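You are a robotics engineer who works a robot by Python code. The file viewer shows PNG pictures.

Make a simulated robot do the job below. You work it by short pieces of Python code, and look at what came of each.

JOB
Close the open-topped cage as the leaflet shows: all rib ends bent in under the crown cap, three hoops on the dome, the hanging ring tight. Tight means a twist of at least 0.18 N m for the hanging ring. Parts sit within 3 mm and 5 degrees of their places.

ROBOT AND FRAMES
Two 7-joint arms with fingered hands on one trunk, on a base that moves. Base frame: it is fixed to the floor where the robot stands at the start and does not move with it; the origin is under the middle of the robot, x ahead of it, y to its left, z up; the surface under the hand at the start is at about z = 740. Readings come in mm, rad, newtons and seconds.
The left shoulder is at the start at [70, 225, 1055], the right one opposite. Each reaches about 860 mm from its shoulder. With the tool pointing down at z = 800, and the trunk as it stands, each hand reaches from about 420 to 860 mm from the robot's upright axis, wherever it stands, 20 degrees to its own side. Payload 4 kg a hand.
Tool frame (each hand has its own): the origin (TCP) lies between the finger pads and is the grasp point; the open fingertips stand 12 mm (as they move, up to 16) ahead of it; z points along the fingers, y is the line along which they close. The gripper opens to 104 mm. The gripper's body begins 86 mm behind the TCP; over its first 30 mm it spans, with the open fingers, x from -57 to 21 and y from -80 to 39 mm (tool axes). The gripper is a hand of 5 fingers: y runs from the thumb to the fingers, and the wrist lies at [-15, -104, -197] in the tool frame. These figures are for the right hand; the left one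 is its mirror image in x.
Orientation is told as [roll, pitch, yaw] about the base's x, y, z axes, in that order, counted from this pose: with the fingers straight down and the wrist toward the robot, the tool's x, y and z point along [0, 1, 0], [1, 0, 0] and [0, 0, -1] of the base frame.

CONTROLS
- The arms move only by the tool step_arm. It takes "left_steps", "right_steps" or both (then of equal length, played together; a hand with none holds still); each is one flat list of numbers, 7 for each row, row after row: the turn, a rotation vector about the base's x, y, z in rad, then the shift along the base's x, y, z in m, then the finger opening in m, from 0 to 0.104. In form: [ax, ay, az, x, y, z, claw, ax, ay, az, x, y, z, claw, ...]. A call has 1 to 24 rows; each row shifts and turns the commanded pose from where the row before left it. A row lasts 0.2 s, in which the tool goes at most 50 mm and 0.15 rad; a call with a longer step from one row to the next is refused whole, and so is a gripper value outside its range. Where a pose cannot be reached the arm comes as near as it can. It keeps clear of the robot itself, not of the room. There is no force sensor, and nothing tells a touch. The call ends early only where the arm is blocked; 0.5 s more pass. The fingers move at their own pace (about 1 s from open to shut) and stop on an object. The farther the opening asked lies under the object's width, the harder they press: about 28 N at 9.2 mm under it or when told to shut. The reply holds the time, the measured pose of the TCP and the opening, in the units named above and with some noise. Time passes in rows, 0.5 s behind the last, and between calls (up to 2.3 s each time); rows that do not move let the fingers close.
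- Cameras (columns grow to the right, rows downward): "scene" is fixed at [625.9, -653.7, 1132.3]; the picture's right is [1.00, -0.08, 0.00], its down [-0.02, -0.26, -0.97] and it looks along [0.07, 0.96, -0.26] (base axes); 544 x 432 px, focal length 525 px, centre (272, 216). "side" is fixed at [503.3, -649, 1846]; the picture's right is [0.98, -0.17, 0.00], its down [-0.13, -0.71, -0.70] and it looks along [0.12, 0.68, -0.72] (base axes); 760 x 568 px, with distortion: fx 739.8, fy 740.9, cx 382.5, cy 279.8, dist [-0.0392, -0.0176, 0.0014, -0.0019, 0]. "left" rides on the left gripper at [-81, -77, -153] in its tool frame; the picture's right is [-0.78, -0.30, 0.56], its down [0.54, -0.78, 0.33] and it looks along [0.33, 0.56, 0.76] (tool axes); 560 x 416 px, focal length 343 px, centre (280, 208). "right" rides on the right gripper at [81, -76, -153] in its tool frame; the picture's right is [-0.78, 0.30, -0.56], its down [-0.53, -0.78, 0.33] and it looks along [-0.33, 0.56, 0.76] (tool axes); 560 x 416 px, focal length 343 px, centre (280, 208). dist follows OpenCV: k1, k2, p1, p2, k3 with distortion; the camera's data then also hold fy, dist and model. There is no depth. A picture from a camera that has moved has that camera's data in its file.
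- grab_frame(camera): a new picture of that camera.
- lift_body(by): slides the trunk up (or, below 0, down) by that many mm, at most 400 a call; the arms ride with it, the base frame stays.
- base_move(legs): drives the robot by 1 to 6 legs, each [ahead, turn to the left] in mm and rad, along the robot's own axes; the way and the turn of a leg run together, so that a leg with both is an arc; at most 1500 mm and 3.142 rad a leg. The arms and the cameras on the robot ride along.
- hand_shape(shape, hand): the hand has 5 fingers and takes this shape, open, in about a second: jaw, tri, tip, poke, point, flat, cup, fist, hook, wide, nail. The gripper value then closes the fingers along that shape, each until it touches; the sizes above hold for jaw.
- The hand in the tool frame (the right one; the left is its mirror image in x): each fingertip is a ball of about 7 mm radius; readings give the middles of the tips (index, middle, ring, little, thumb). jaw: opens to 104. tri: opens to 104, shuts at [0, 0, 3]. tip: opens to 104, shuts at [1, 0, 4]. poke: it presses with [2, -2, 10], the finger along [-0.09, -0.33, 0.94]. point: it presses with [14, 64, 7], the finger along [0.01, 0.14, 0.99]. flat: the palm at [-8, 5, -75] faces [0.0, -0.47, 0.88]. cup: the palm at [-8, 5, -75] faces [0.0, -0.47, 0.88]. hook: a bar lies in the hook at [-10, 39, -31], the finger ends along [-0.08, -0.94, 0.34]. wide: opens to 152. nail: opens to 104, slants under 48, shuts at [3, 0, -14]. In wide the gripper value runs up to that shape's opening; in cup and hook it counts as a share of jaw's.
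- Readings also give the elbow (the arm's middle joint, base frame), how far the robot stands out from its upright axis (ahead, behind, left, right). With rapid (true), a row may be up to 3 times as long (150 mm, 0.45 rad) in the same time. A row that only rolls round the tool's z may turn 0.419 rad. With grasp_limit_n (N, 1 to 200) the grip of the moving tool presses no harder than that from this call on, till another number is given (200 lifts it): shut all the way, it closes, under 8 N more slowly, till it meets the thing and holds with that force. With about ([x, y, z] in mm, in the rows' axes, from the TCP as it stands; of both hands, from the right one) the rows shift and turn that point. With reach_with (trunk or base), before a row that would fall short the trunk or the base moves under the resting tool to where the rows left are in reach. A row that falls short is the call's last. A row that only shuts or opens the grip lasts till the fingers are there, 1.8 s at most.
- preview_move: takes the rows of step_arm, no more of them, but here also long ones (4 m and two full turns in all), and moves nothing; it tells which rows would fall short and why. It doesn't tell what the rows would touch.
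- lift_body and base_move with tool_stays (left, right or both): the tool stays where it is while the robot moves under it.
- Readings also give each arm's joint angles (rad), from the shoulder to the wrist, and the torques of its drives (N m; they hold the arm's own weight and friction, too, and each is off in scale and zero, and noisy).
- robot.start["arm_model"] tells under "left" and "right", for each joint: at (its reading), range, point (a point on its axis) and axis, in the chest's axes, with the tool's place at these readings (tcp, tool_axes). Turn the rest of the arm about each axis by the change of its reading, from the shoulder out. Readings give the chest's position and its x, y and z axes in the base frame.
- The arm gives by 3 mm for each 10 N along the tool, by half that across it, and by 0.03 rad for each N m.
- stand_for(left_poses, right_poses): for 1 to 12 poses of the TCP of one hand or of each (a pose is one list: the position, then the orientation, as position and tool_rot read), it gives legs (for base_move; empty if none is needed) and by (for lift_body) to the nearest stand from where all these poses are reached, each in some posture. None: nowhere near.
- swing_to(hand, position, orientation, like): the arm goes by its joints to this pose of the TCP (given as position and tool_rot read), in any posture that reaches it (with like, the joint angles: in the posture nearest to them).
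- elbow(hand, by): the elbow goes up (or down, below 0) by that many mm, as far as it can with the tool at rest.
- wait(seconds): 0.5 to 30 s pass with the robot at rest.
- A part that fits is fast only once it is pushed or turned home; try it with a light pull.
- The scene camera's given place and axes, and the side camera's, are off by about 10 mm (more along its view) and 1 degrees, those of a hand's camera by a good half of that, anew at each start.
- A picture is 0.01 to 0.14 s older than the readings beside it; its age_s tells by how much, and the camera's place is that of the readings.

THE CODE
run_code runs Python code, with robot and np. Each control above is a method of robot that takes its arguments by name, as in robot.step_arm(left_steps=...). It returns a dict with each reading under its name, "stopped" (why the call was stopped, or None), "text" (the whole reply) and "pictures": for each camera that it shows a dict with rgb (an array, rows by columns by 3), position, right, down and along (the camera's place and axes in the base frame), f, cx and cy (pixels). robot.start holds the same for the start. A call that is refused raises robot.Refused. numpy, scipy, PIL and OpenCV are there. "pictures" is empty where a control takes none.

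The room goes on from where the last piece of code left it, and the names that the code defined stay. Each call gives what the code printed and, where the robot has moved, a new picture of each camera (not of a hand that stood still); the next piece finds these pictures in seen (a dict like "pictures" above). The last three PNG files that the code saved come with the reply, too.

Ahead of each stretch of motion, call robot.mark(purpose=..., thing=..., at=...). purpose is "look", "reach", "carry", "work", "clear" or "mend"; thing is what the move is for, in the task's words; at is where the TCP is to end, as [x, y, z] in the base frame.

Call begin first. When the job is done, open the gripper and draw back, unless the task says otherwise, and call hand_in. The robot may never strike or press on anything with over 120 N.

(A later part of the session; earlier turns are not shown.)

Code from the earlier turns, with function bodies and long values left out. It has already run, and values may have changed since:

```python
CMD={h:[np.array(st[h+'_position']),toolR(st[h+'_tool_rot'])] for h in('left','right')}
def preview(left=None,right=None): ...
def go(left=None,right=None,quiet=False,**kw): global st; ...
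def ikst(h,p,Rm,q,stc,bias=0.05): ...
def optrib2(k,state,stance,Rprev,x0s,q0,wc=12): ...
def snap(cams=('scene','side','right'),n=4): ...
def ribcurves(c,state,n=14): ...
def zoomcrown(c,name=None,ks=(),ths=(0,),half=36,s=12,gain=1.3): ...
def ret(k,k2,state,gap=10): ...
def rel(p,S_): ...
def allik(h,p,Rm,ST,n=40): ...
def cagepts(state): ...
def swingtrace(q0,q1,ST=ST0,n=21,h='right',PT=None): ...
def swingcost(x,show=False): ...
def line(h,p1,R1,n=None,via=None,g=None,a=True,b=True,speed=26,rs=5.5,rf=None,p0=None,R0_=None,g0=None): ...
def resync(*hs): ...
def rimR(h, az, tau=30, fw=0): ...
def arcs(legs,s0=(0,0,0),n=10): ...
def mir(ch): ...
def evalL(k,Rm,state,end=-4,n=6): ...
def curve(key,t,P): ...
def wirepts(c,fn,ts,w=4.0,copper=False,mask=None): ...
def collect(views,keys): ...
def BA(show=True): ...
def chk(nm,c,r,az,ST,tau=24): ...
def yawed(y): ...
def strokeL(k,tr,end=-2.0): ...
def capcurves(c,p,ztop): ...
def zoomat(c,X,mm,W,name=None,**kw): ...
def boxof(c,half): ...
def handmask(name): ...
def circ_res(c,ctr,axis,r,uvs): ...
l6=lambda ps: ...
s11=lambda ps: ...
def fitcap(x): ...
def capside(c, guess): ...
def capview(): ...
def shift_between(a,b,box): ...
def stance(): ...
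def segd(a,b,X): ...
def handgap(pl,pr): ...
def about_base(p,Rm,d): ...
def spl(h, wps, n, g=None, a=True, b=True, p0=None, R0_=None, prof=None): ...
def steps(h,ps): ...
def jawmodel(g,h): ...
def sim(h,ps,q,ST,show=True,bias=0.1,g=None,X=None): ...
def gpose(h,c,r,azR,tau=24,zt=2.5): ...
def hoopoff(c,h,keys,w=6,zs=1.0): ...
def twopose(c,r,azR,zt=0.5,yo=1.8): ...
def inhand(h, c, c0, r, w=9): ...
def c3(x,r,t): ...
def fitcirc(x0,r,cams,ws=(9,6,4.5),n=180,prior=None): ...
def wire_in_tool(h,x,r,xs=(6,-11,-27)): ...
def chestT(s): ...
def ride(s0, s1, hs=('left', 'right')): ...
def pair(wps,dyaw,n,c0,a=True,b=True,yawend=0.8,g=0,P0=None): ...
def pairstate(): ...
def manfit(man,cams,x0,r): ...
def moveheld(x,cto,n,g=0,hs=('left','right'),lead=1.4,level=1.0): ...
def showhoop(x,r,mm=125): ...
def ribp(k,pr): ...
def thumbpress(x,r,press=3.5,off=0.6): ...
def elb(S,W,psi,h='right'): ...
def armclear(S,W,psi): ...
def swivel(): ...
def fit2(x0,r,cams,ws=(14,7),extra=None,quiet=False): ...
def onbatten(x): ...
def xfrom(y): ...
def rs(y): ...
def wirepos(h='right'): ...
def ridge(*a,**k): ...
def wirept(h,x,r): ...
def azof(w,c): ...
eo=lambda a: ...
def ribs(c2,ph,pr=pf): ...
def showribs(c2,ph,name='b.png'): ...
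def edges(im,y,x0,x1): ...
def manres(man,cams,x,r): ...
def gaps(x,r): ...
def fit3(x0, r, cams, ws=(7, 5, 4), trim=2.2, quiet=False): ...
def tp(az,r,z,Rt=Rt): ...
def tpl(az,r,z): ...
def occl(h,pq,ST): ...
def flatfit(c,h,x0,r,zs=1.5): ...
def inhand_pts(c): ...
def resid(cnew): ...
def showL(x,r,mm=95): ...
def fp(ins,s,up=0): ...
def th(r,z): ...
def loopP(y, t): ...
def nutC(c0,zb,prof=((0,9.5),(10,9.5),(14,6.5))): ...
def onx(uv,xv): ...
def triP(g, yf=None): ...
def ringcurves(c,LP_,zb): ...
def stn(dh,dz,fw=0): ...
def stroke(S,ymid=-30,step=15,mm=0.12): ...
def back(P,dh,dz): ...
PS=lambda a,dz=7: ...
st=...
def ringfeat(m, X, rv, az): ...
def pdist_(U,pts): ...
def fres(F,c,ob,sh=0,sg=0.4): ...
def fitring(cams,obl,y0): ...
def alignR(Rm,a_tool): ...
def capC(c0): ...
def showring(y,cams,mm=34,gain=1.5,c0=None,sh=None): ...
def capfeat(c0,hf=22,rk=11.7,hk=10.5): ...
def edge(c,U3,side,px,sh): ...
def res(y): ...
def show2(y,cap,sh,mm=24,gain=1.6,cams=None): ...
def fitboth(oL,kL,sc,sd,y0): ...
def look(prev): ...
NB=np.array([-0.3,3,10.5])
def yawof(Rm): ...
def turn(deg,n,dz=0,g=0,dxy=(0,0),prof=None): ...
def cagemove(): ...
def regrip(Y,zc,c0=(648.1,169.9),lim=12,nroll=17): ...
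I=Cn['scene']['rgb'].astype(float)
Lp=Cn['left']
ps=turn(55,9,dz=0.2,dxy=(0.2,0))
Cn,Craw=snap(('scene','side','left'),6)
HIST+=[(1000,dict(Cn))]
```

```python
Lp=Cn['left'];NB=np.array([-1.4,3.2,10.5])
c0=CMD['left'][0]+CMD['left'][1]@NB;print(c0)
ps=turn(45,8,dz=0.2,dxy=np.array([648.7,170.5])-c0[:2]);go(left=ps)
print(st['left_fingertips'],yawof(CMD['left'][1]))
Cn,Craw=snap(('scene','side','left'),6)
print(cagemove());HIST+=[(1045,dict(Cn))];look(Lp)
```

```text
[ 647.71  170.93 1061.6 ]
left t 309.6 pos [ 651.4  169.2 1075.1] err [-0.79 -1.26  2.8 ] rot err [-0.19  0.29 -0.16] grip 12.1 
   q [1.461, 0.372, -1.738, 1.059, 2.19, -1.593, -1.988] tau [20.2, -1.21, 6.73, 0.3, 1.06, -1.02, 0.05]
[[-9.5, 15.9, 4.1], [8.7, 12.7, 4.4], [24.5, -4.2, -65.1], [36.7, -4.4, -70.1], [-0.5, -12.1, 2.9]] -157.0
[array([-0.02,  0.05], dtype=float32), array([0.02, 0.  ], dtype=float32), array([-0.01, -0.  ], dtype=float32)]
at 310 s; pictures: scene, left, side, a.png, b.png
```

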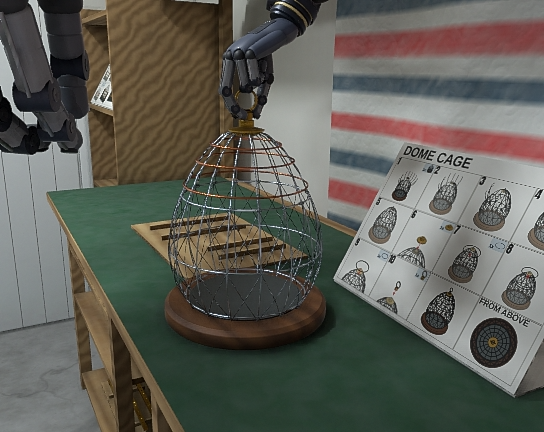

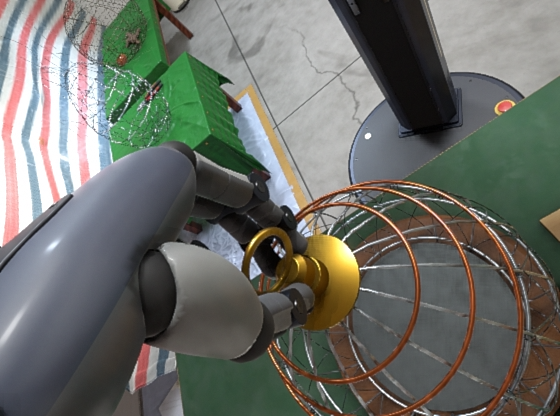

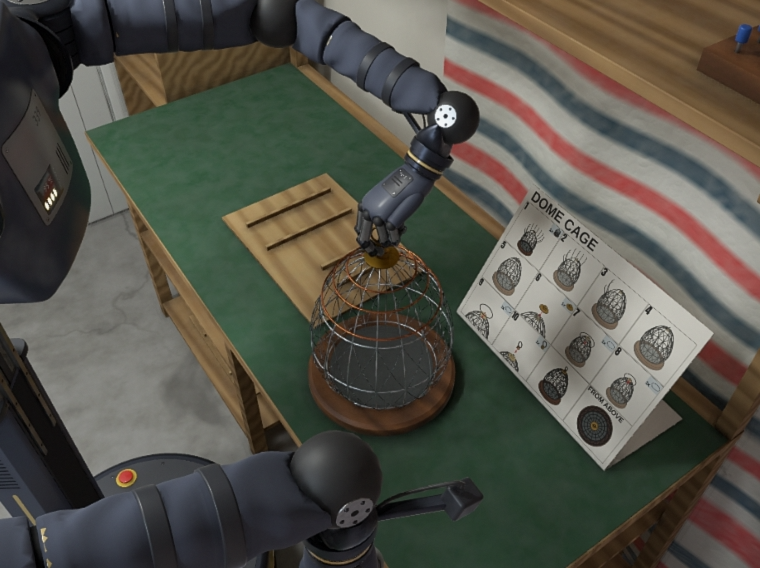

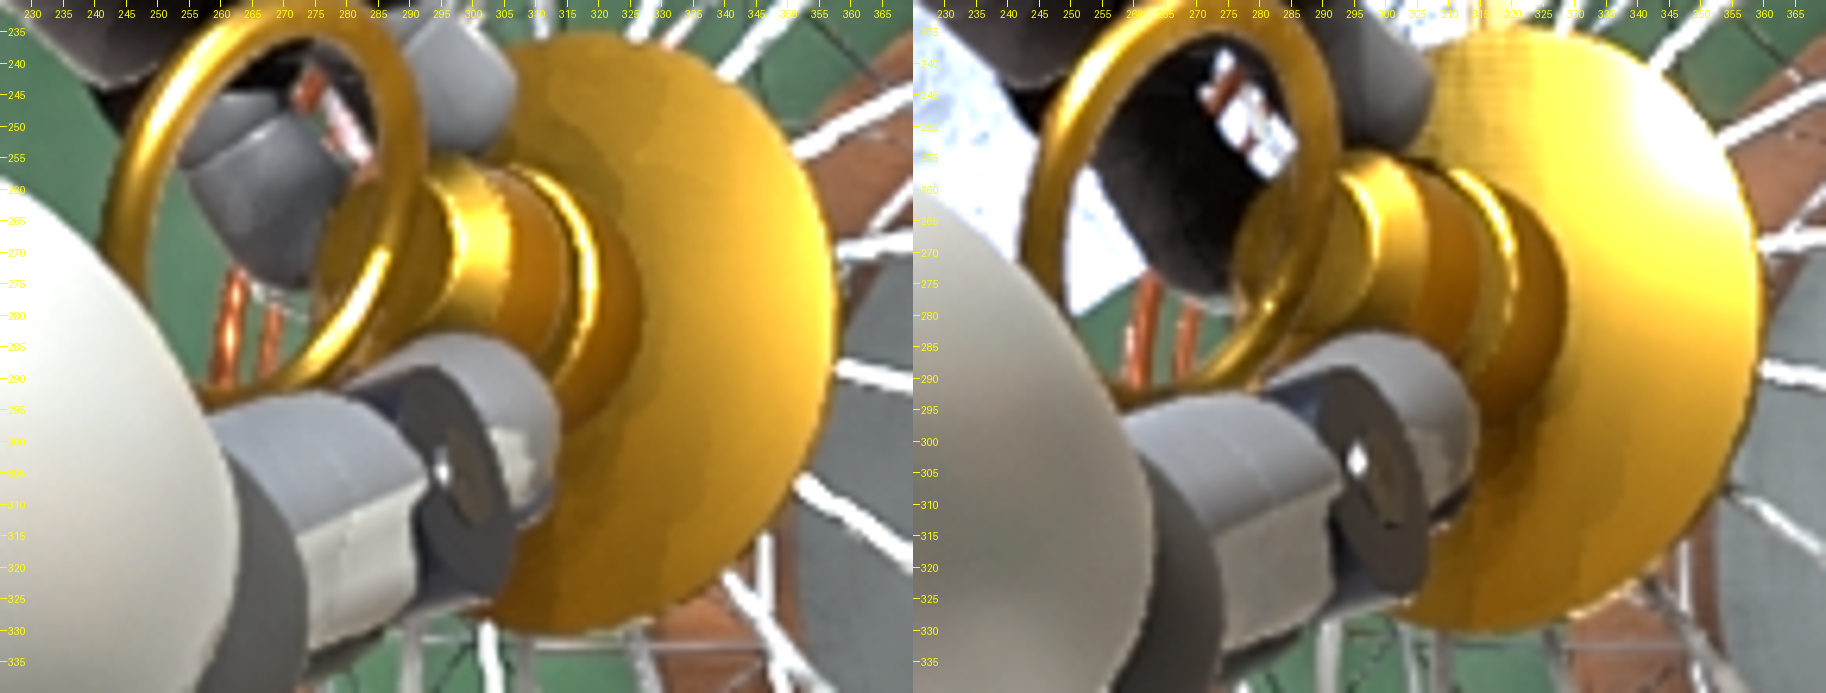

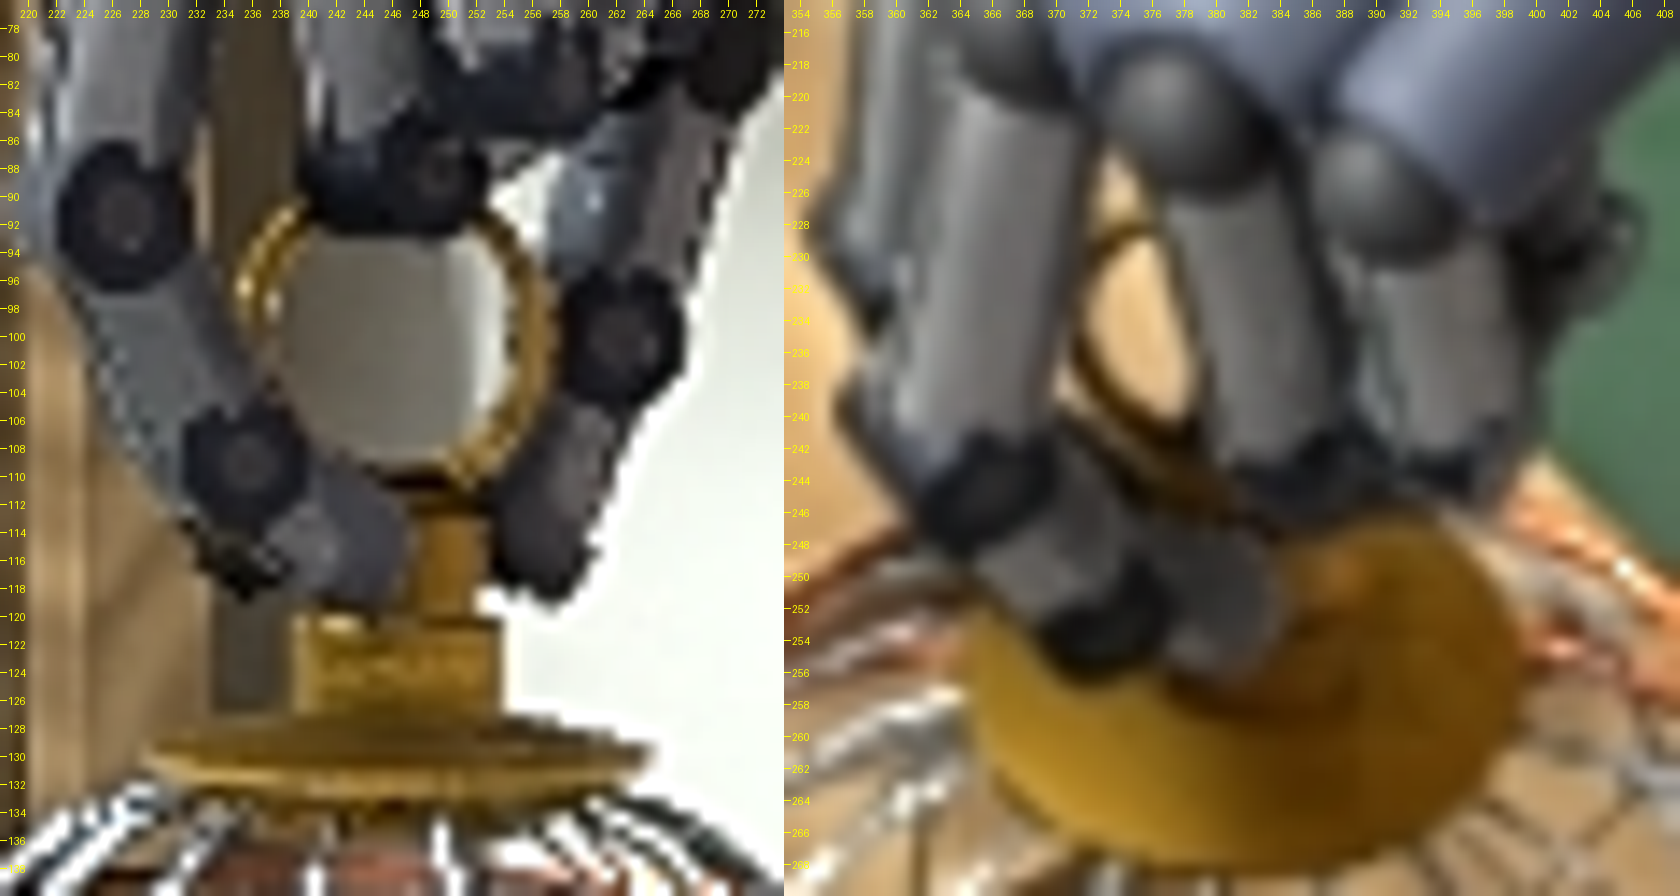

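```python
Lp=Cn['left']
ps=turn(48,8,dz=-0.2,dxy=(-0.2,-0.3));go(left=ps)
print(st['left_fingertips'],yawof(CMD['left'][1]))
Cn,Craw=snap(('scene','side','left'),12)
print(cagemove());HIST+=[(1093,dict(Cn))];look(Lp)
I=Cn['scene']['rgb'].astype(float);print('crease R',I[109:116,244:249,0].mean(1).round(),' gap B',I[116:122,251:253,2].mean(1).round(),' bottom R',I[116:122,245:248,0].mean(1).round())
```

```text
left t 311.6 pos [ 649.8  165.7 1074.7] err [-1.01 -1.88  2.6 ] rot err [ 0.33  0.29 -0.3 ] grip 13.0 
   q [1.491, 0.159, -1.829, 0.951, 1.96, -1.887, -2.656] tau [21.16, -0.74, 5.26, -0.58, 0.36, -1.61, 0.03]
[[-9.5, 15.9, 4.1], [8.7, 12.7, 4.4], [24.5, -4.2, -65.1], [36.7, -4.4, -70.1], [0.1, -11.7, 2.7]] 155.0
[array([0.01, 0.03], dtype=float32), array([ 0., -0.], dtype=float32), array([-0.  ,  0.02], dtype=float32)]
crease R [39. 45. 28. 29. 68. 81. 82.]  gap B [36. 29. 30. 62. 18. 20.]  bottom R [85. 84. 88. 91. 66. 89.]
at 312 s; pictures: scene, left, side, a.png, b.png
```

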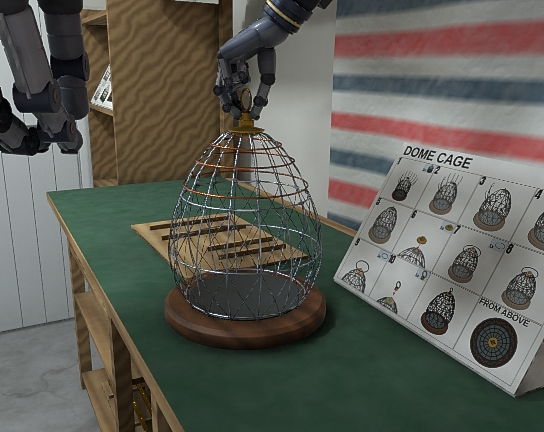

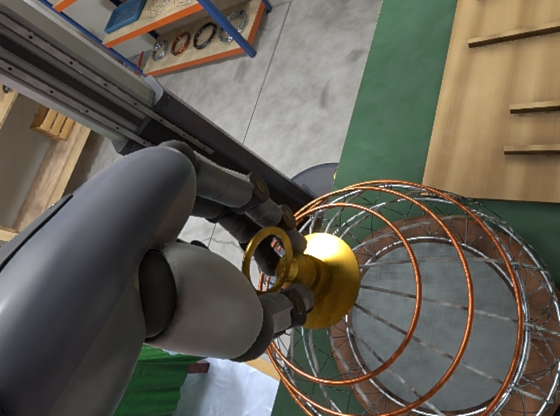

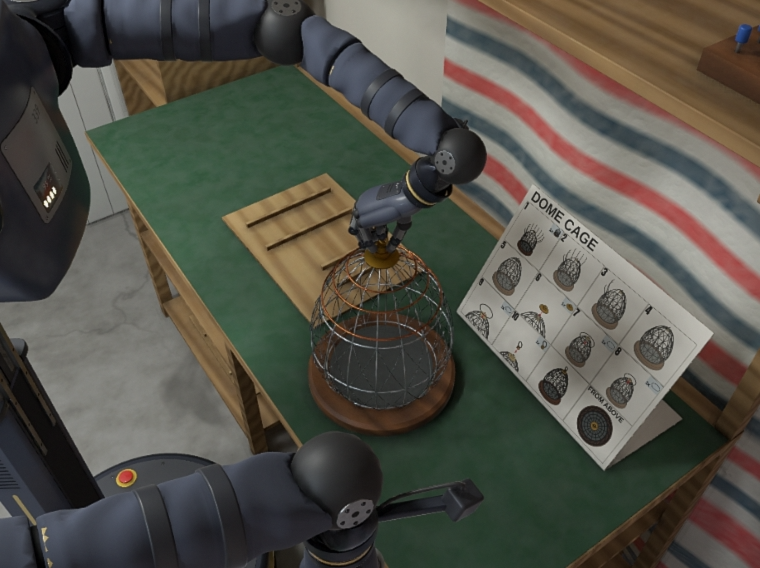

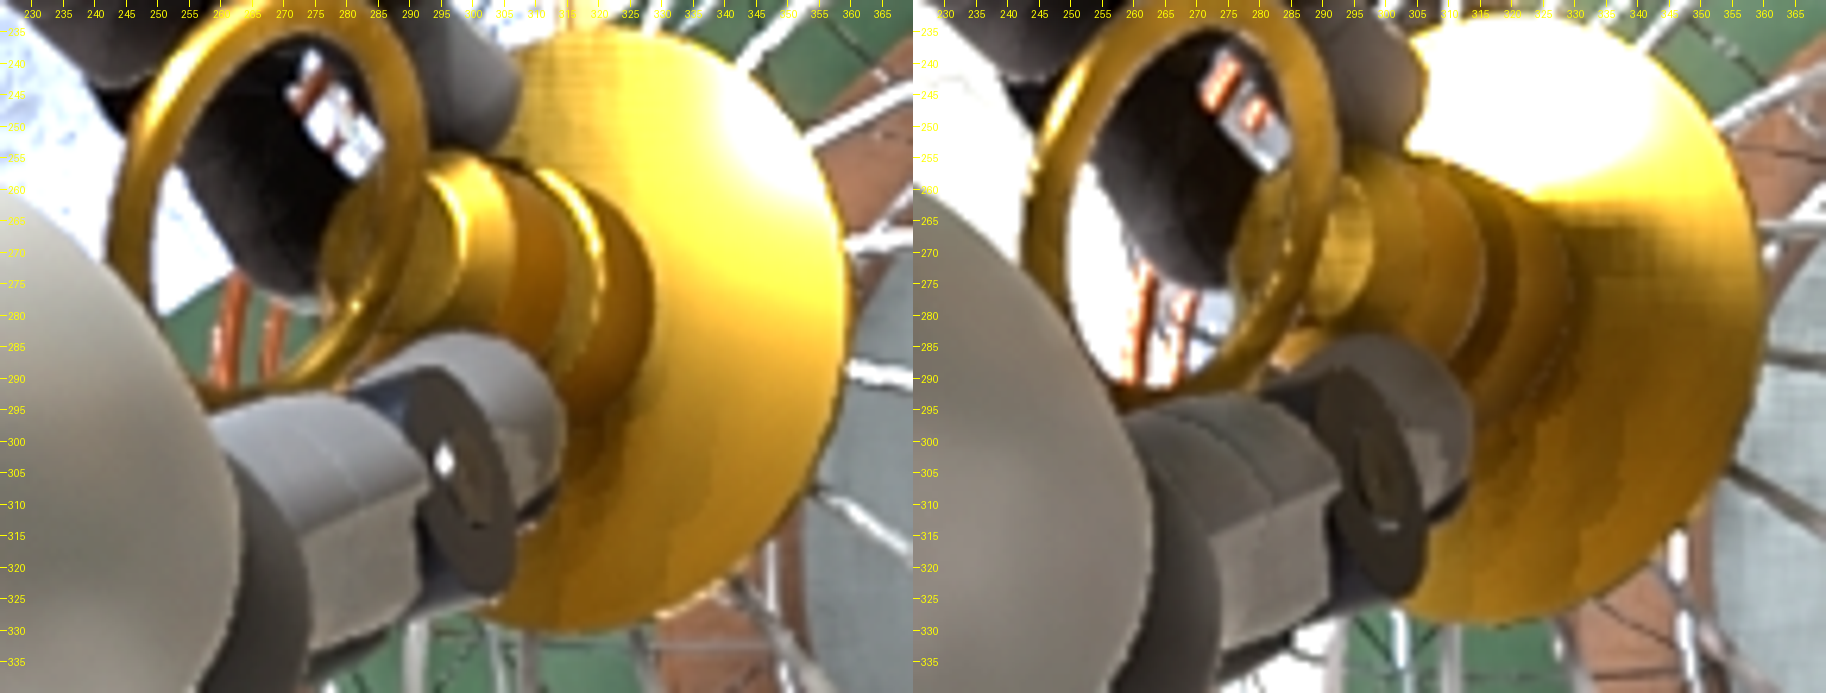

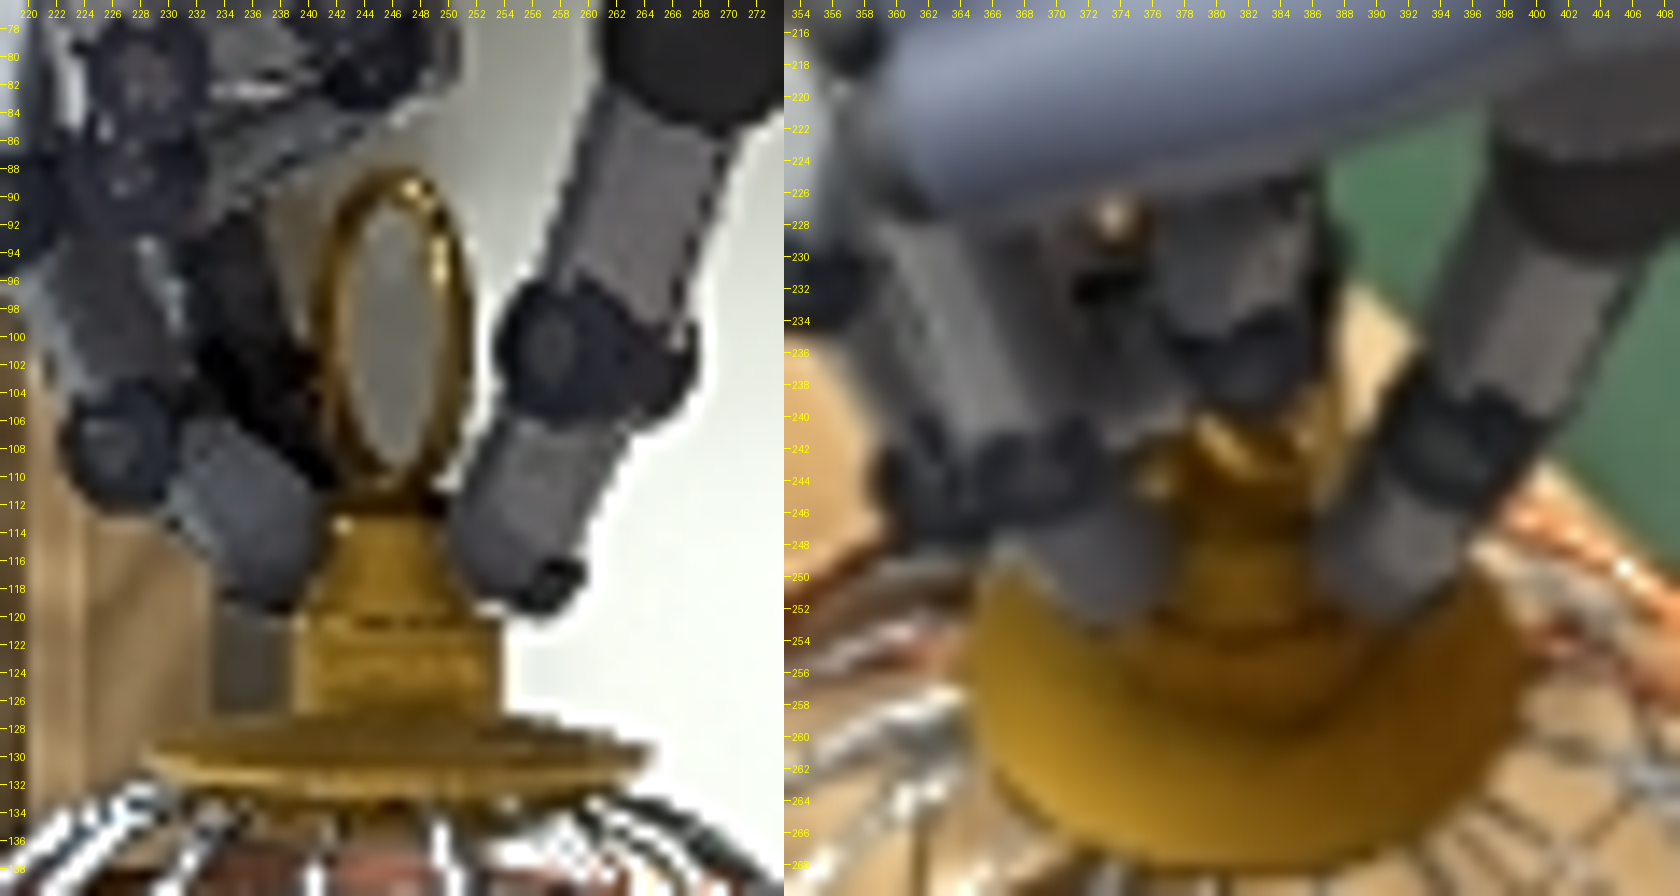

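```python
NB=np.array([-0.5,3.0,10.5])
regrip(61,1072.4,c0=(648.6,170.3))
print(st['left_fingertips'])
Cn,Craw=snap(('scene','side','left'),4);Lp=Cn['left'];print(cagemove())
if st['left_grip_width']>9 and max(np.abs(x).max() for x in cagemove())<0.3:
    robot.mark(purpose='work',thing='hanging ring',at=[646,171,1074])
    c0=CMD['left'][0]+CMD['left'][1]@NB
    ps=turn(70,12,dz=0,dxy=np.array([648.5,170.7])-c0[:2]);print(preview(left=ps))
    go(left=ps)
    print(st['left_fingertips'],yawof(CMD['left'][1]))
    Cn,Craw=snap(('scene','side','left'),8)
    print(cagemove());HIST+=[(1163,dict(Cn))]
look(Lp)
```

```text
every row is in reach 21.429669939440217
left t 319.2 pos [ 644.8  167.8 1075.1] err [-1.91 -0.12  2.7 ] rot err [ 0.27 -0.34 -0.04] grip 14.3 
   q [1.525, 0.291, -1.847, 1.653, 1.148, -1.84, 2.571] tau [18.56, -0.75, 6.58, -0.89, -0.53, -0.98, 0.04]
[[-9.5, 15.9, 4.1], [8.8, 14.9, 2.9], [24.7, -6.8, -59.1], [36.8, -7.6, -65.2], [0.2, -11.1, 3.1]]
[array([-0.  ,  0.04], dtype=float32), array([0.02, 0.01], dtype=float32), array([-0.01,  0.  ], dtype=float32)]
every row is in reach
left t 322.0 pos [ 645.1  171.5 1075.3] err [-0.52 -0.16  2.9 ] rot err [-0.09 -0.57 -0.28] grip 14.0 
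   q [1.665, 0.625, -2.051, 2.019, 0.728, -1.122, 1.679] tau [17.79, -1.13, 8.49, 0.38, -1.09, 0.87, 0.1]
[[-9.5, 15.9, 4.1], [9.5, 15.2, 4.6], [24.8, -5.7, -65.1], [37.1, -6.0, -70.3], [0.2, -11.1, 3.1]] -9.000000000000009
[array([-0.02,  0.05], dtype=float32), array([0.  , 0.02], dtype=float32), array([-0.01,  0.01], dtype=float32)]
at 322 s; pictures: scene, left, side, a.png, b.png
```

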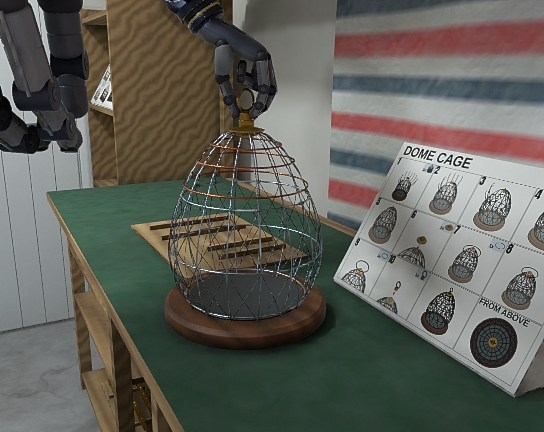

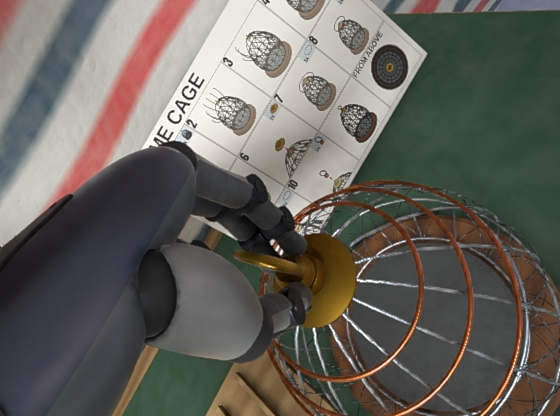

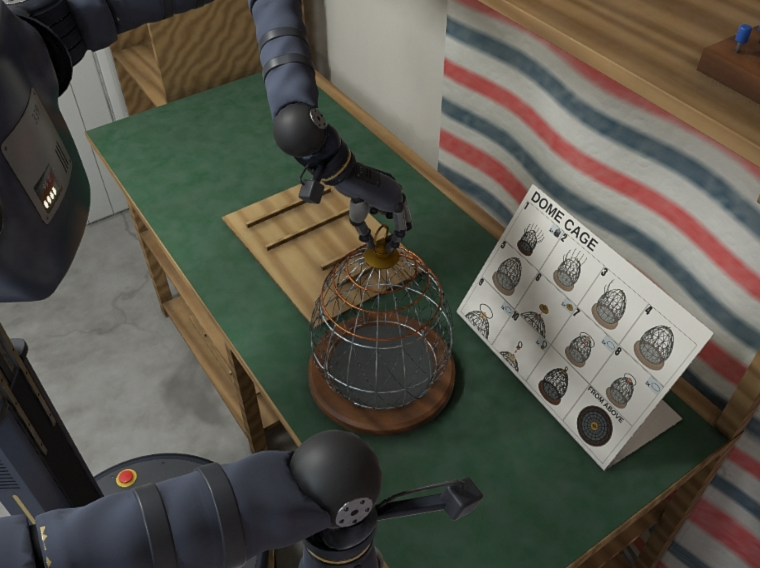

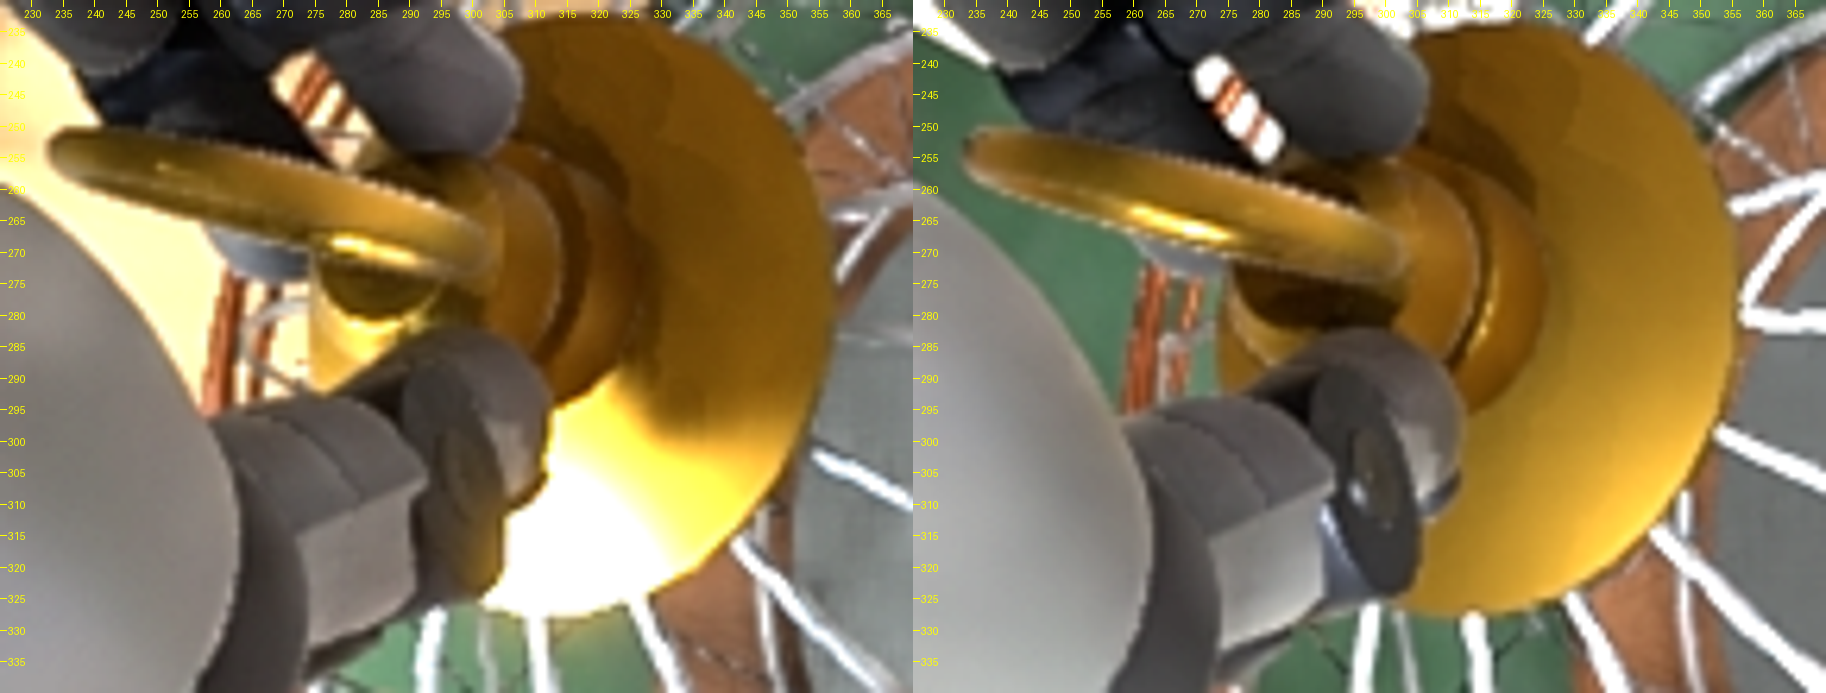

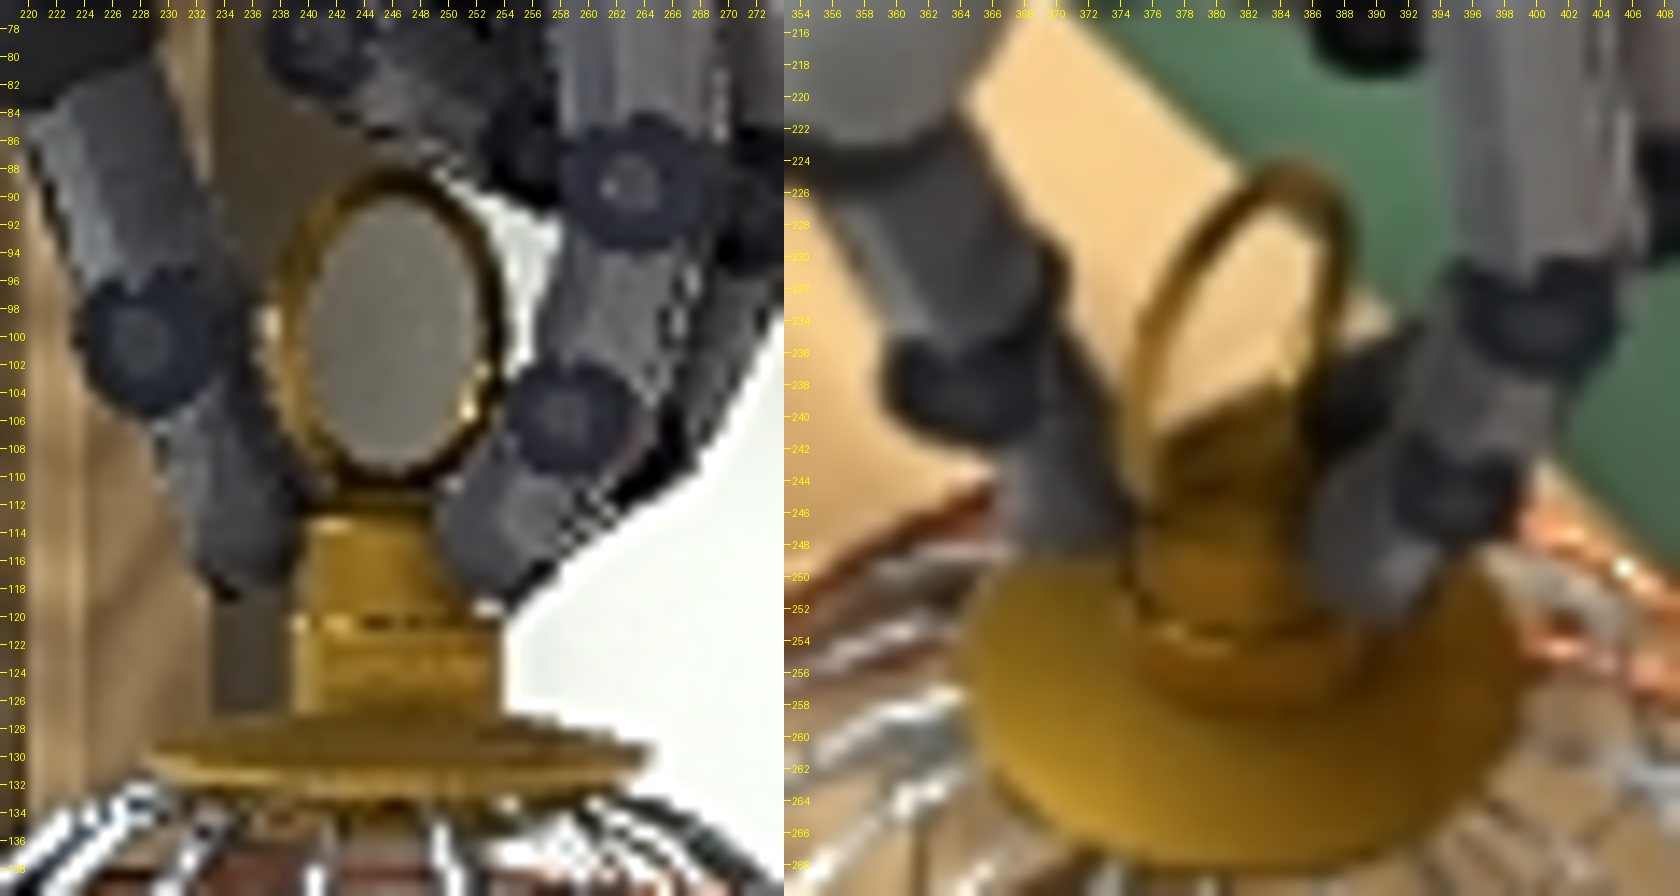

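```python
Lp=Cn['left'];NB=np.array([-1.2,3.2,10.5]);c0=CMD['left'][0]+CMD['left'][1]@NB
ps=turn(80,13,dz=-0.9,dxy=np.array([648.5,170.7])-c0[:2]);go(left=ps)
print(st['left_fingertips'],yawof(CMD['left'][1]))
Cn,Craw=snap(('scene','side','left'),8)
print(cagemove());HIST+=[(1243,dict(Cn))];look(Lp)
```

```text
left t 325.0 pos [ 648.4  172.7 1074.2] err [-1.24 -1.22  2.7 ] rot err [-0.63 -0.01 -0.27] grip 14.1 
   q [1.538, 0.749, -1.866, 1.628, 2.016, -0.735, -0.824] tau [15.79, -1.41, 7.39, 2.27, 0.84, 0.25, 0.07]
[[-9.5, 15.9, 4.1], [8.5, 14.4, 2.8], [25.0, -4.2, -65.6], [37.1, -6.0, -70.3], [-1.1, -11.3, 2.6]] -89.00000000000001
[array([0.  , 0.09], dtype=float32), array([ 0.03, -0.01], dtype=float32), array([-0.03, -0.  ], dtype=float32)]
at 325 s; pictures: scene, left, side, a.png, b.png
```

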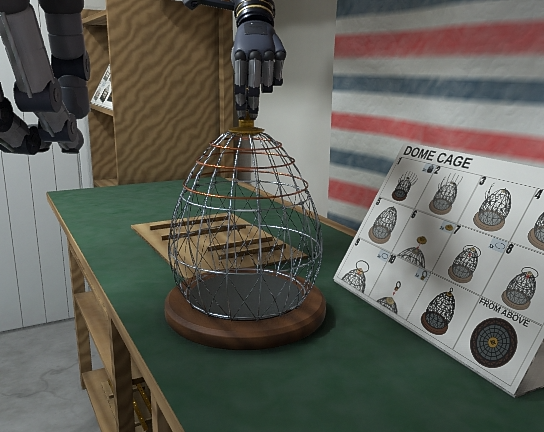

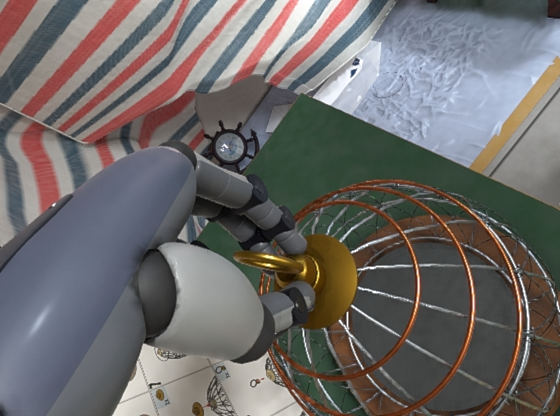

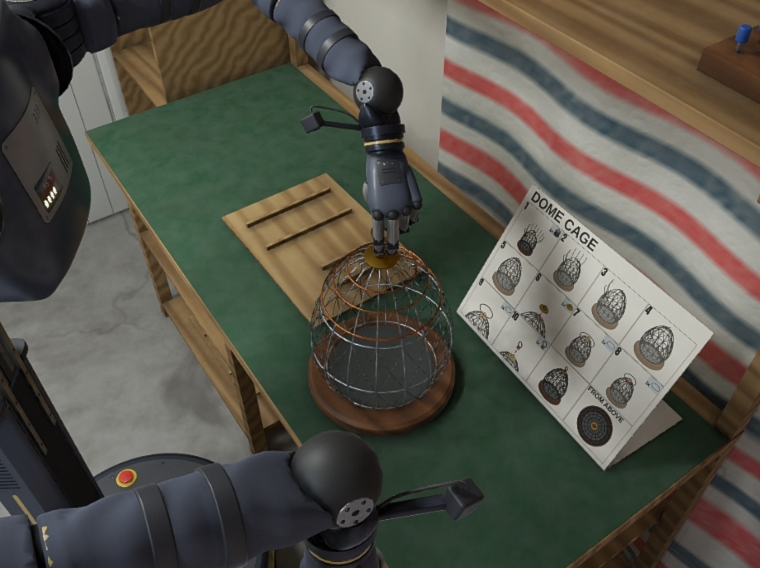

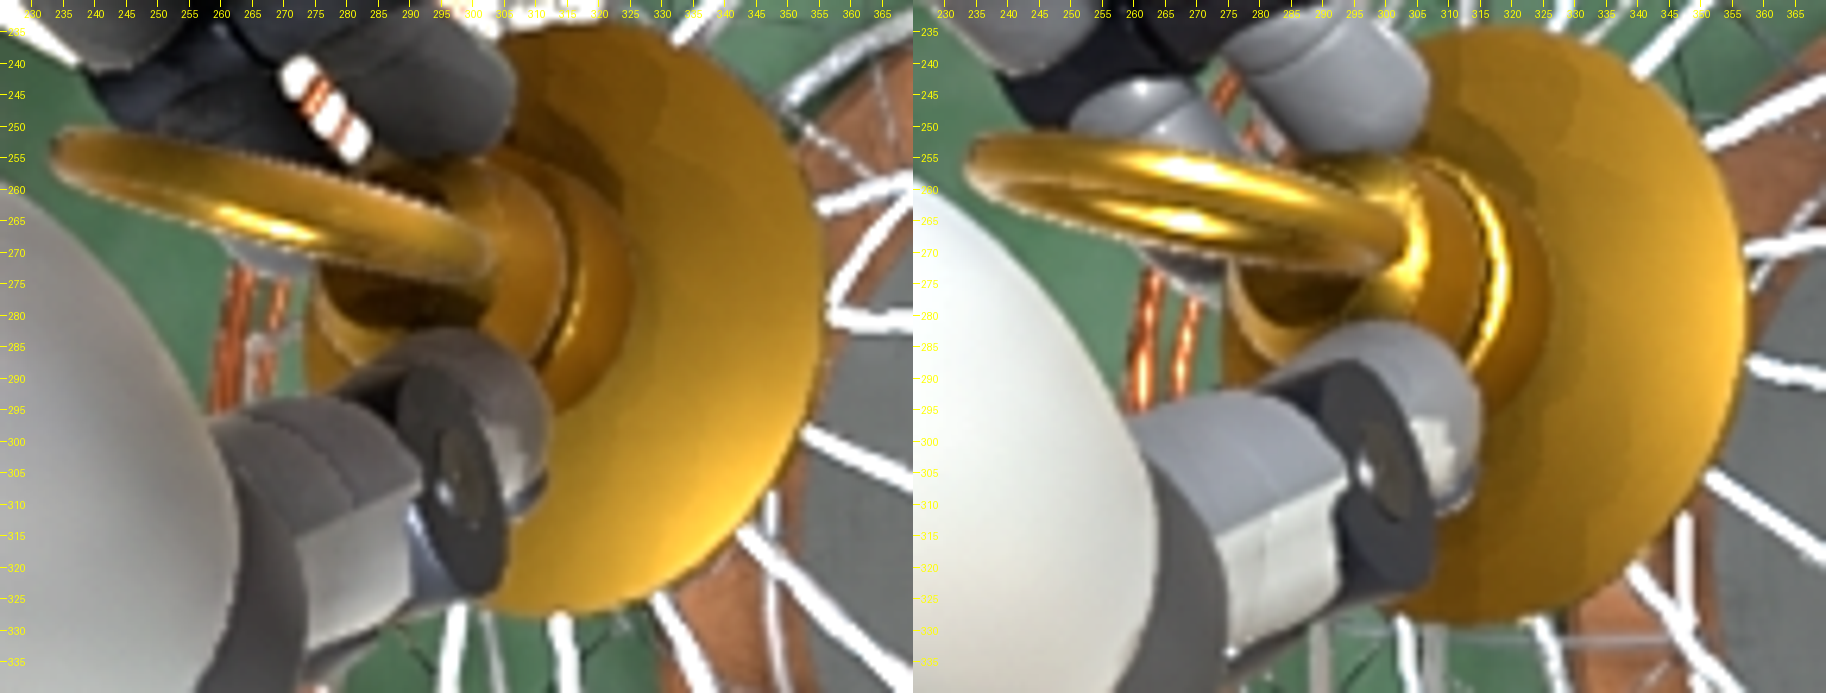

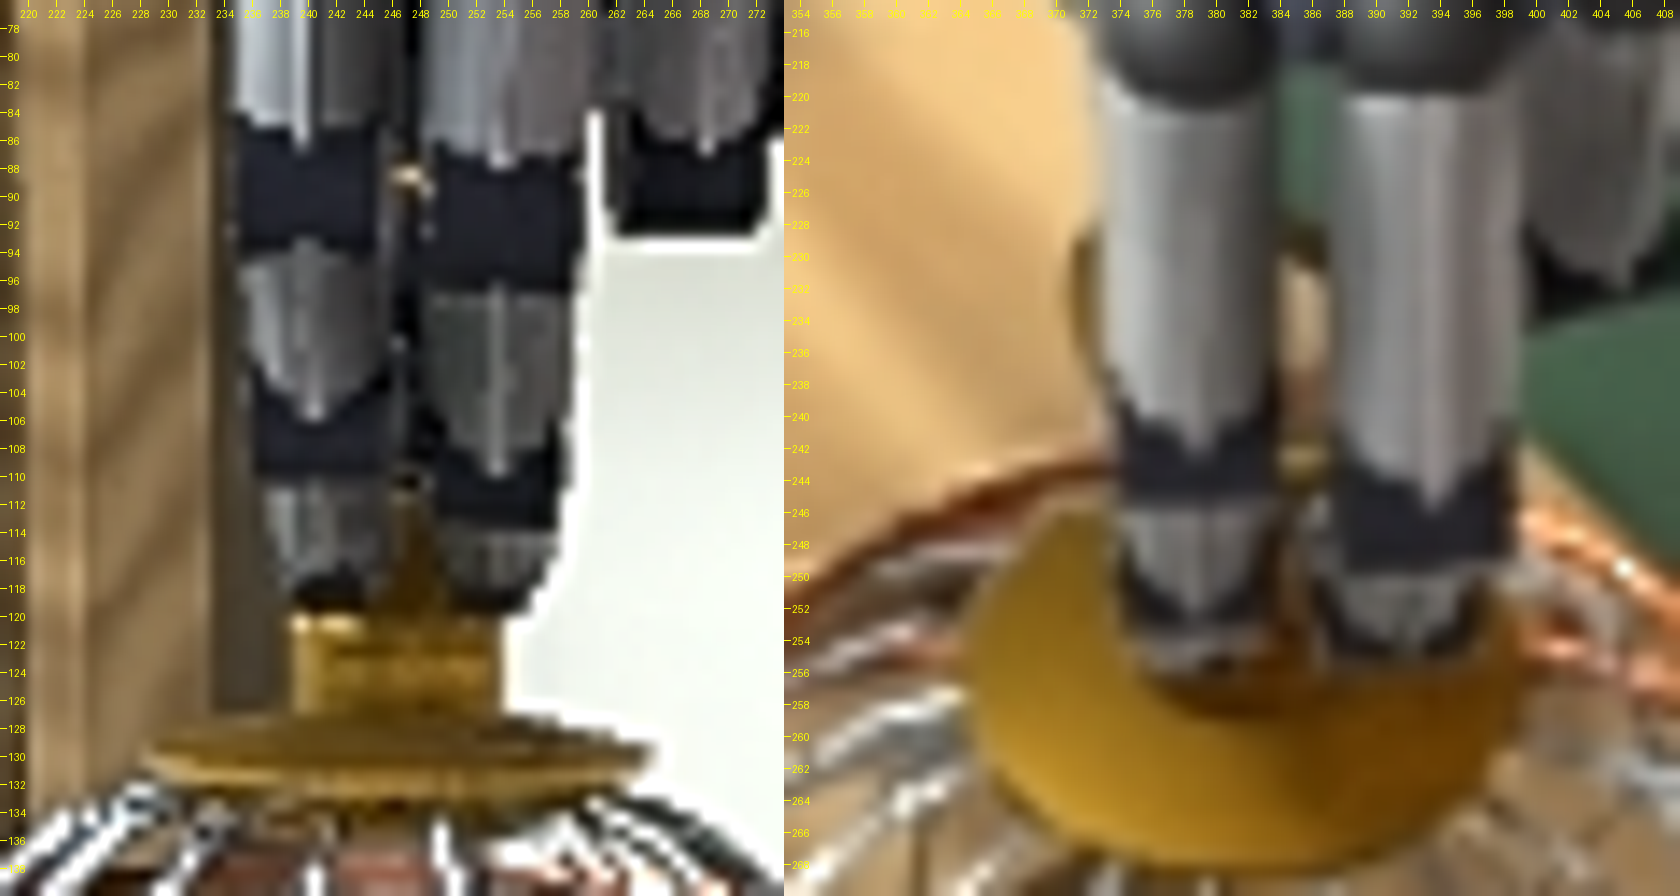

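```python
Lp=Cn['left']
ps=turn(60,10,dz=0,dxy=(-0.3,-0.3));go(left=ps)
print(st['left_fingertips'],yawof(CMD['left'][1]))
Cn,Craw=snap(('scene','side','left'),8)
print(cagemove());HIST+=[(1303,dict(Cn))];look(Lp)
```

```text
left t 327.4 pos [ 651.6  169.7 1074.5] err [ 0.04 -1.32  3.  ] rot err [ 0.09  0.52 -0.08] grip 13.7 
   q [1.456, 0.421, -1.726, 1.114, 2.203, -1.517, -1.869] tau [20.04, -2.07, 6.85, 1.16, 1.3, -0.43, 0.06]
[[-9.6, 15.2, 4.0], [8.5, 14.4, 2.8], [25.0, -4.2, -65.6], [37.1, -6.0, -70.3], [0.0, -12.2, 2.8]] -149.0
[array([0.  , 0.09], dtype=float32), array([0.02, 0.  ], dtype=float32), array([-0.  ,  0.03], dtype=float32)]
at 327 s; pictures: scene, left, side, a.png, b.png
```

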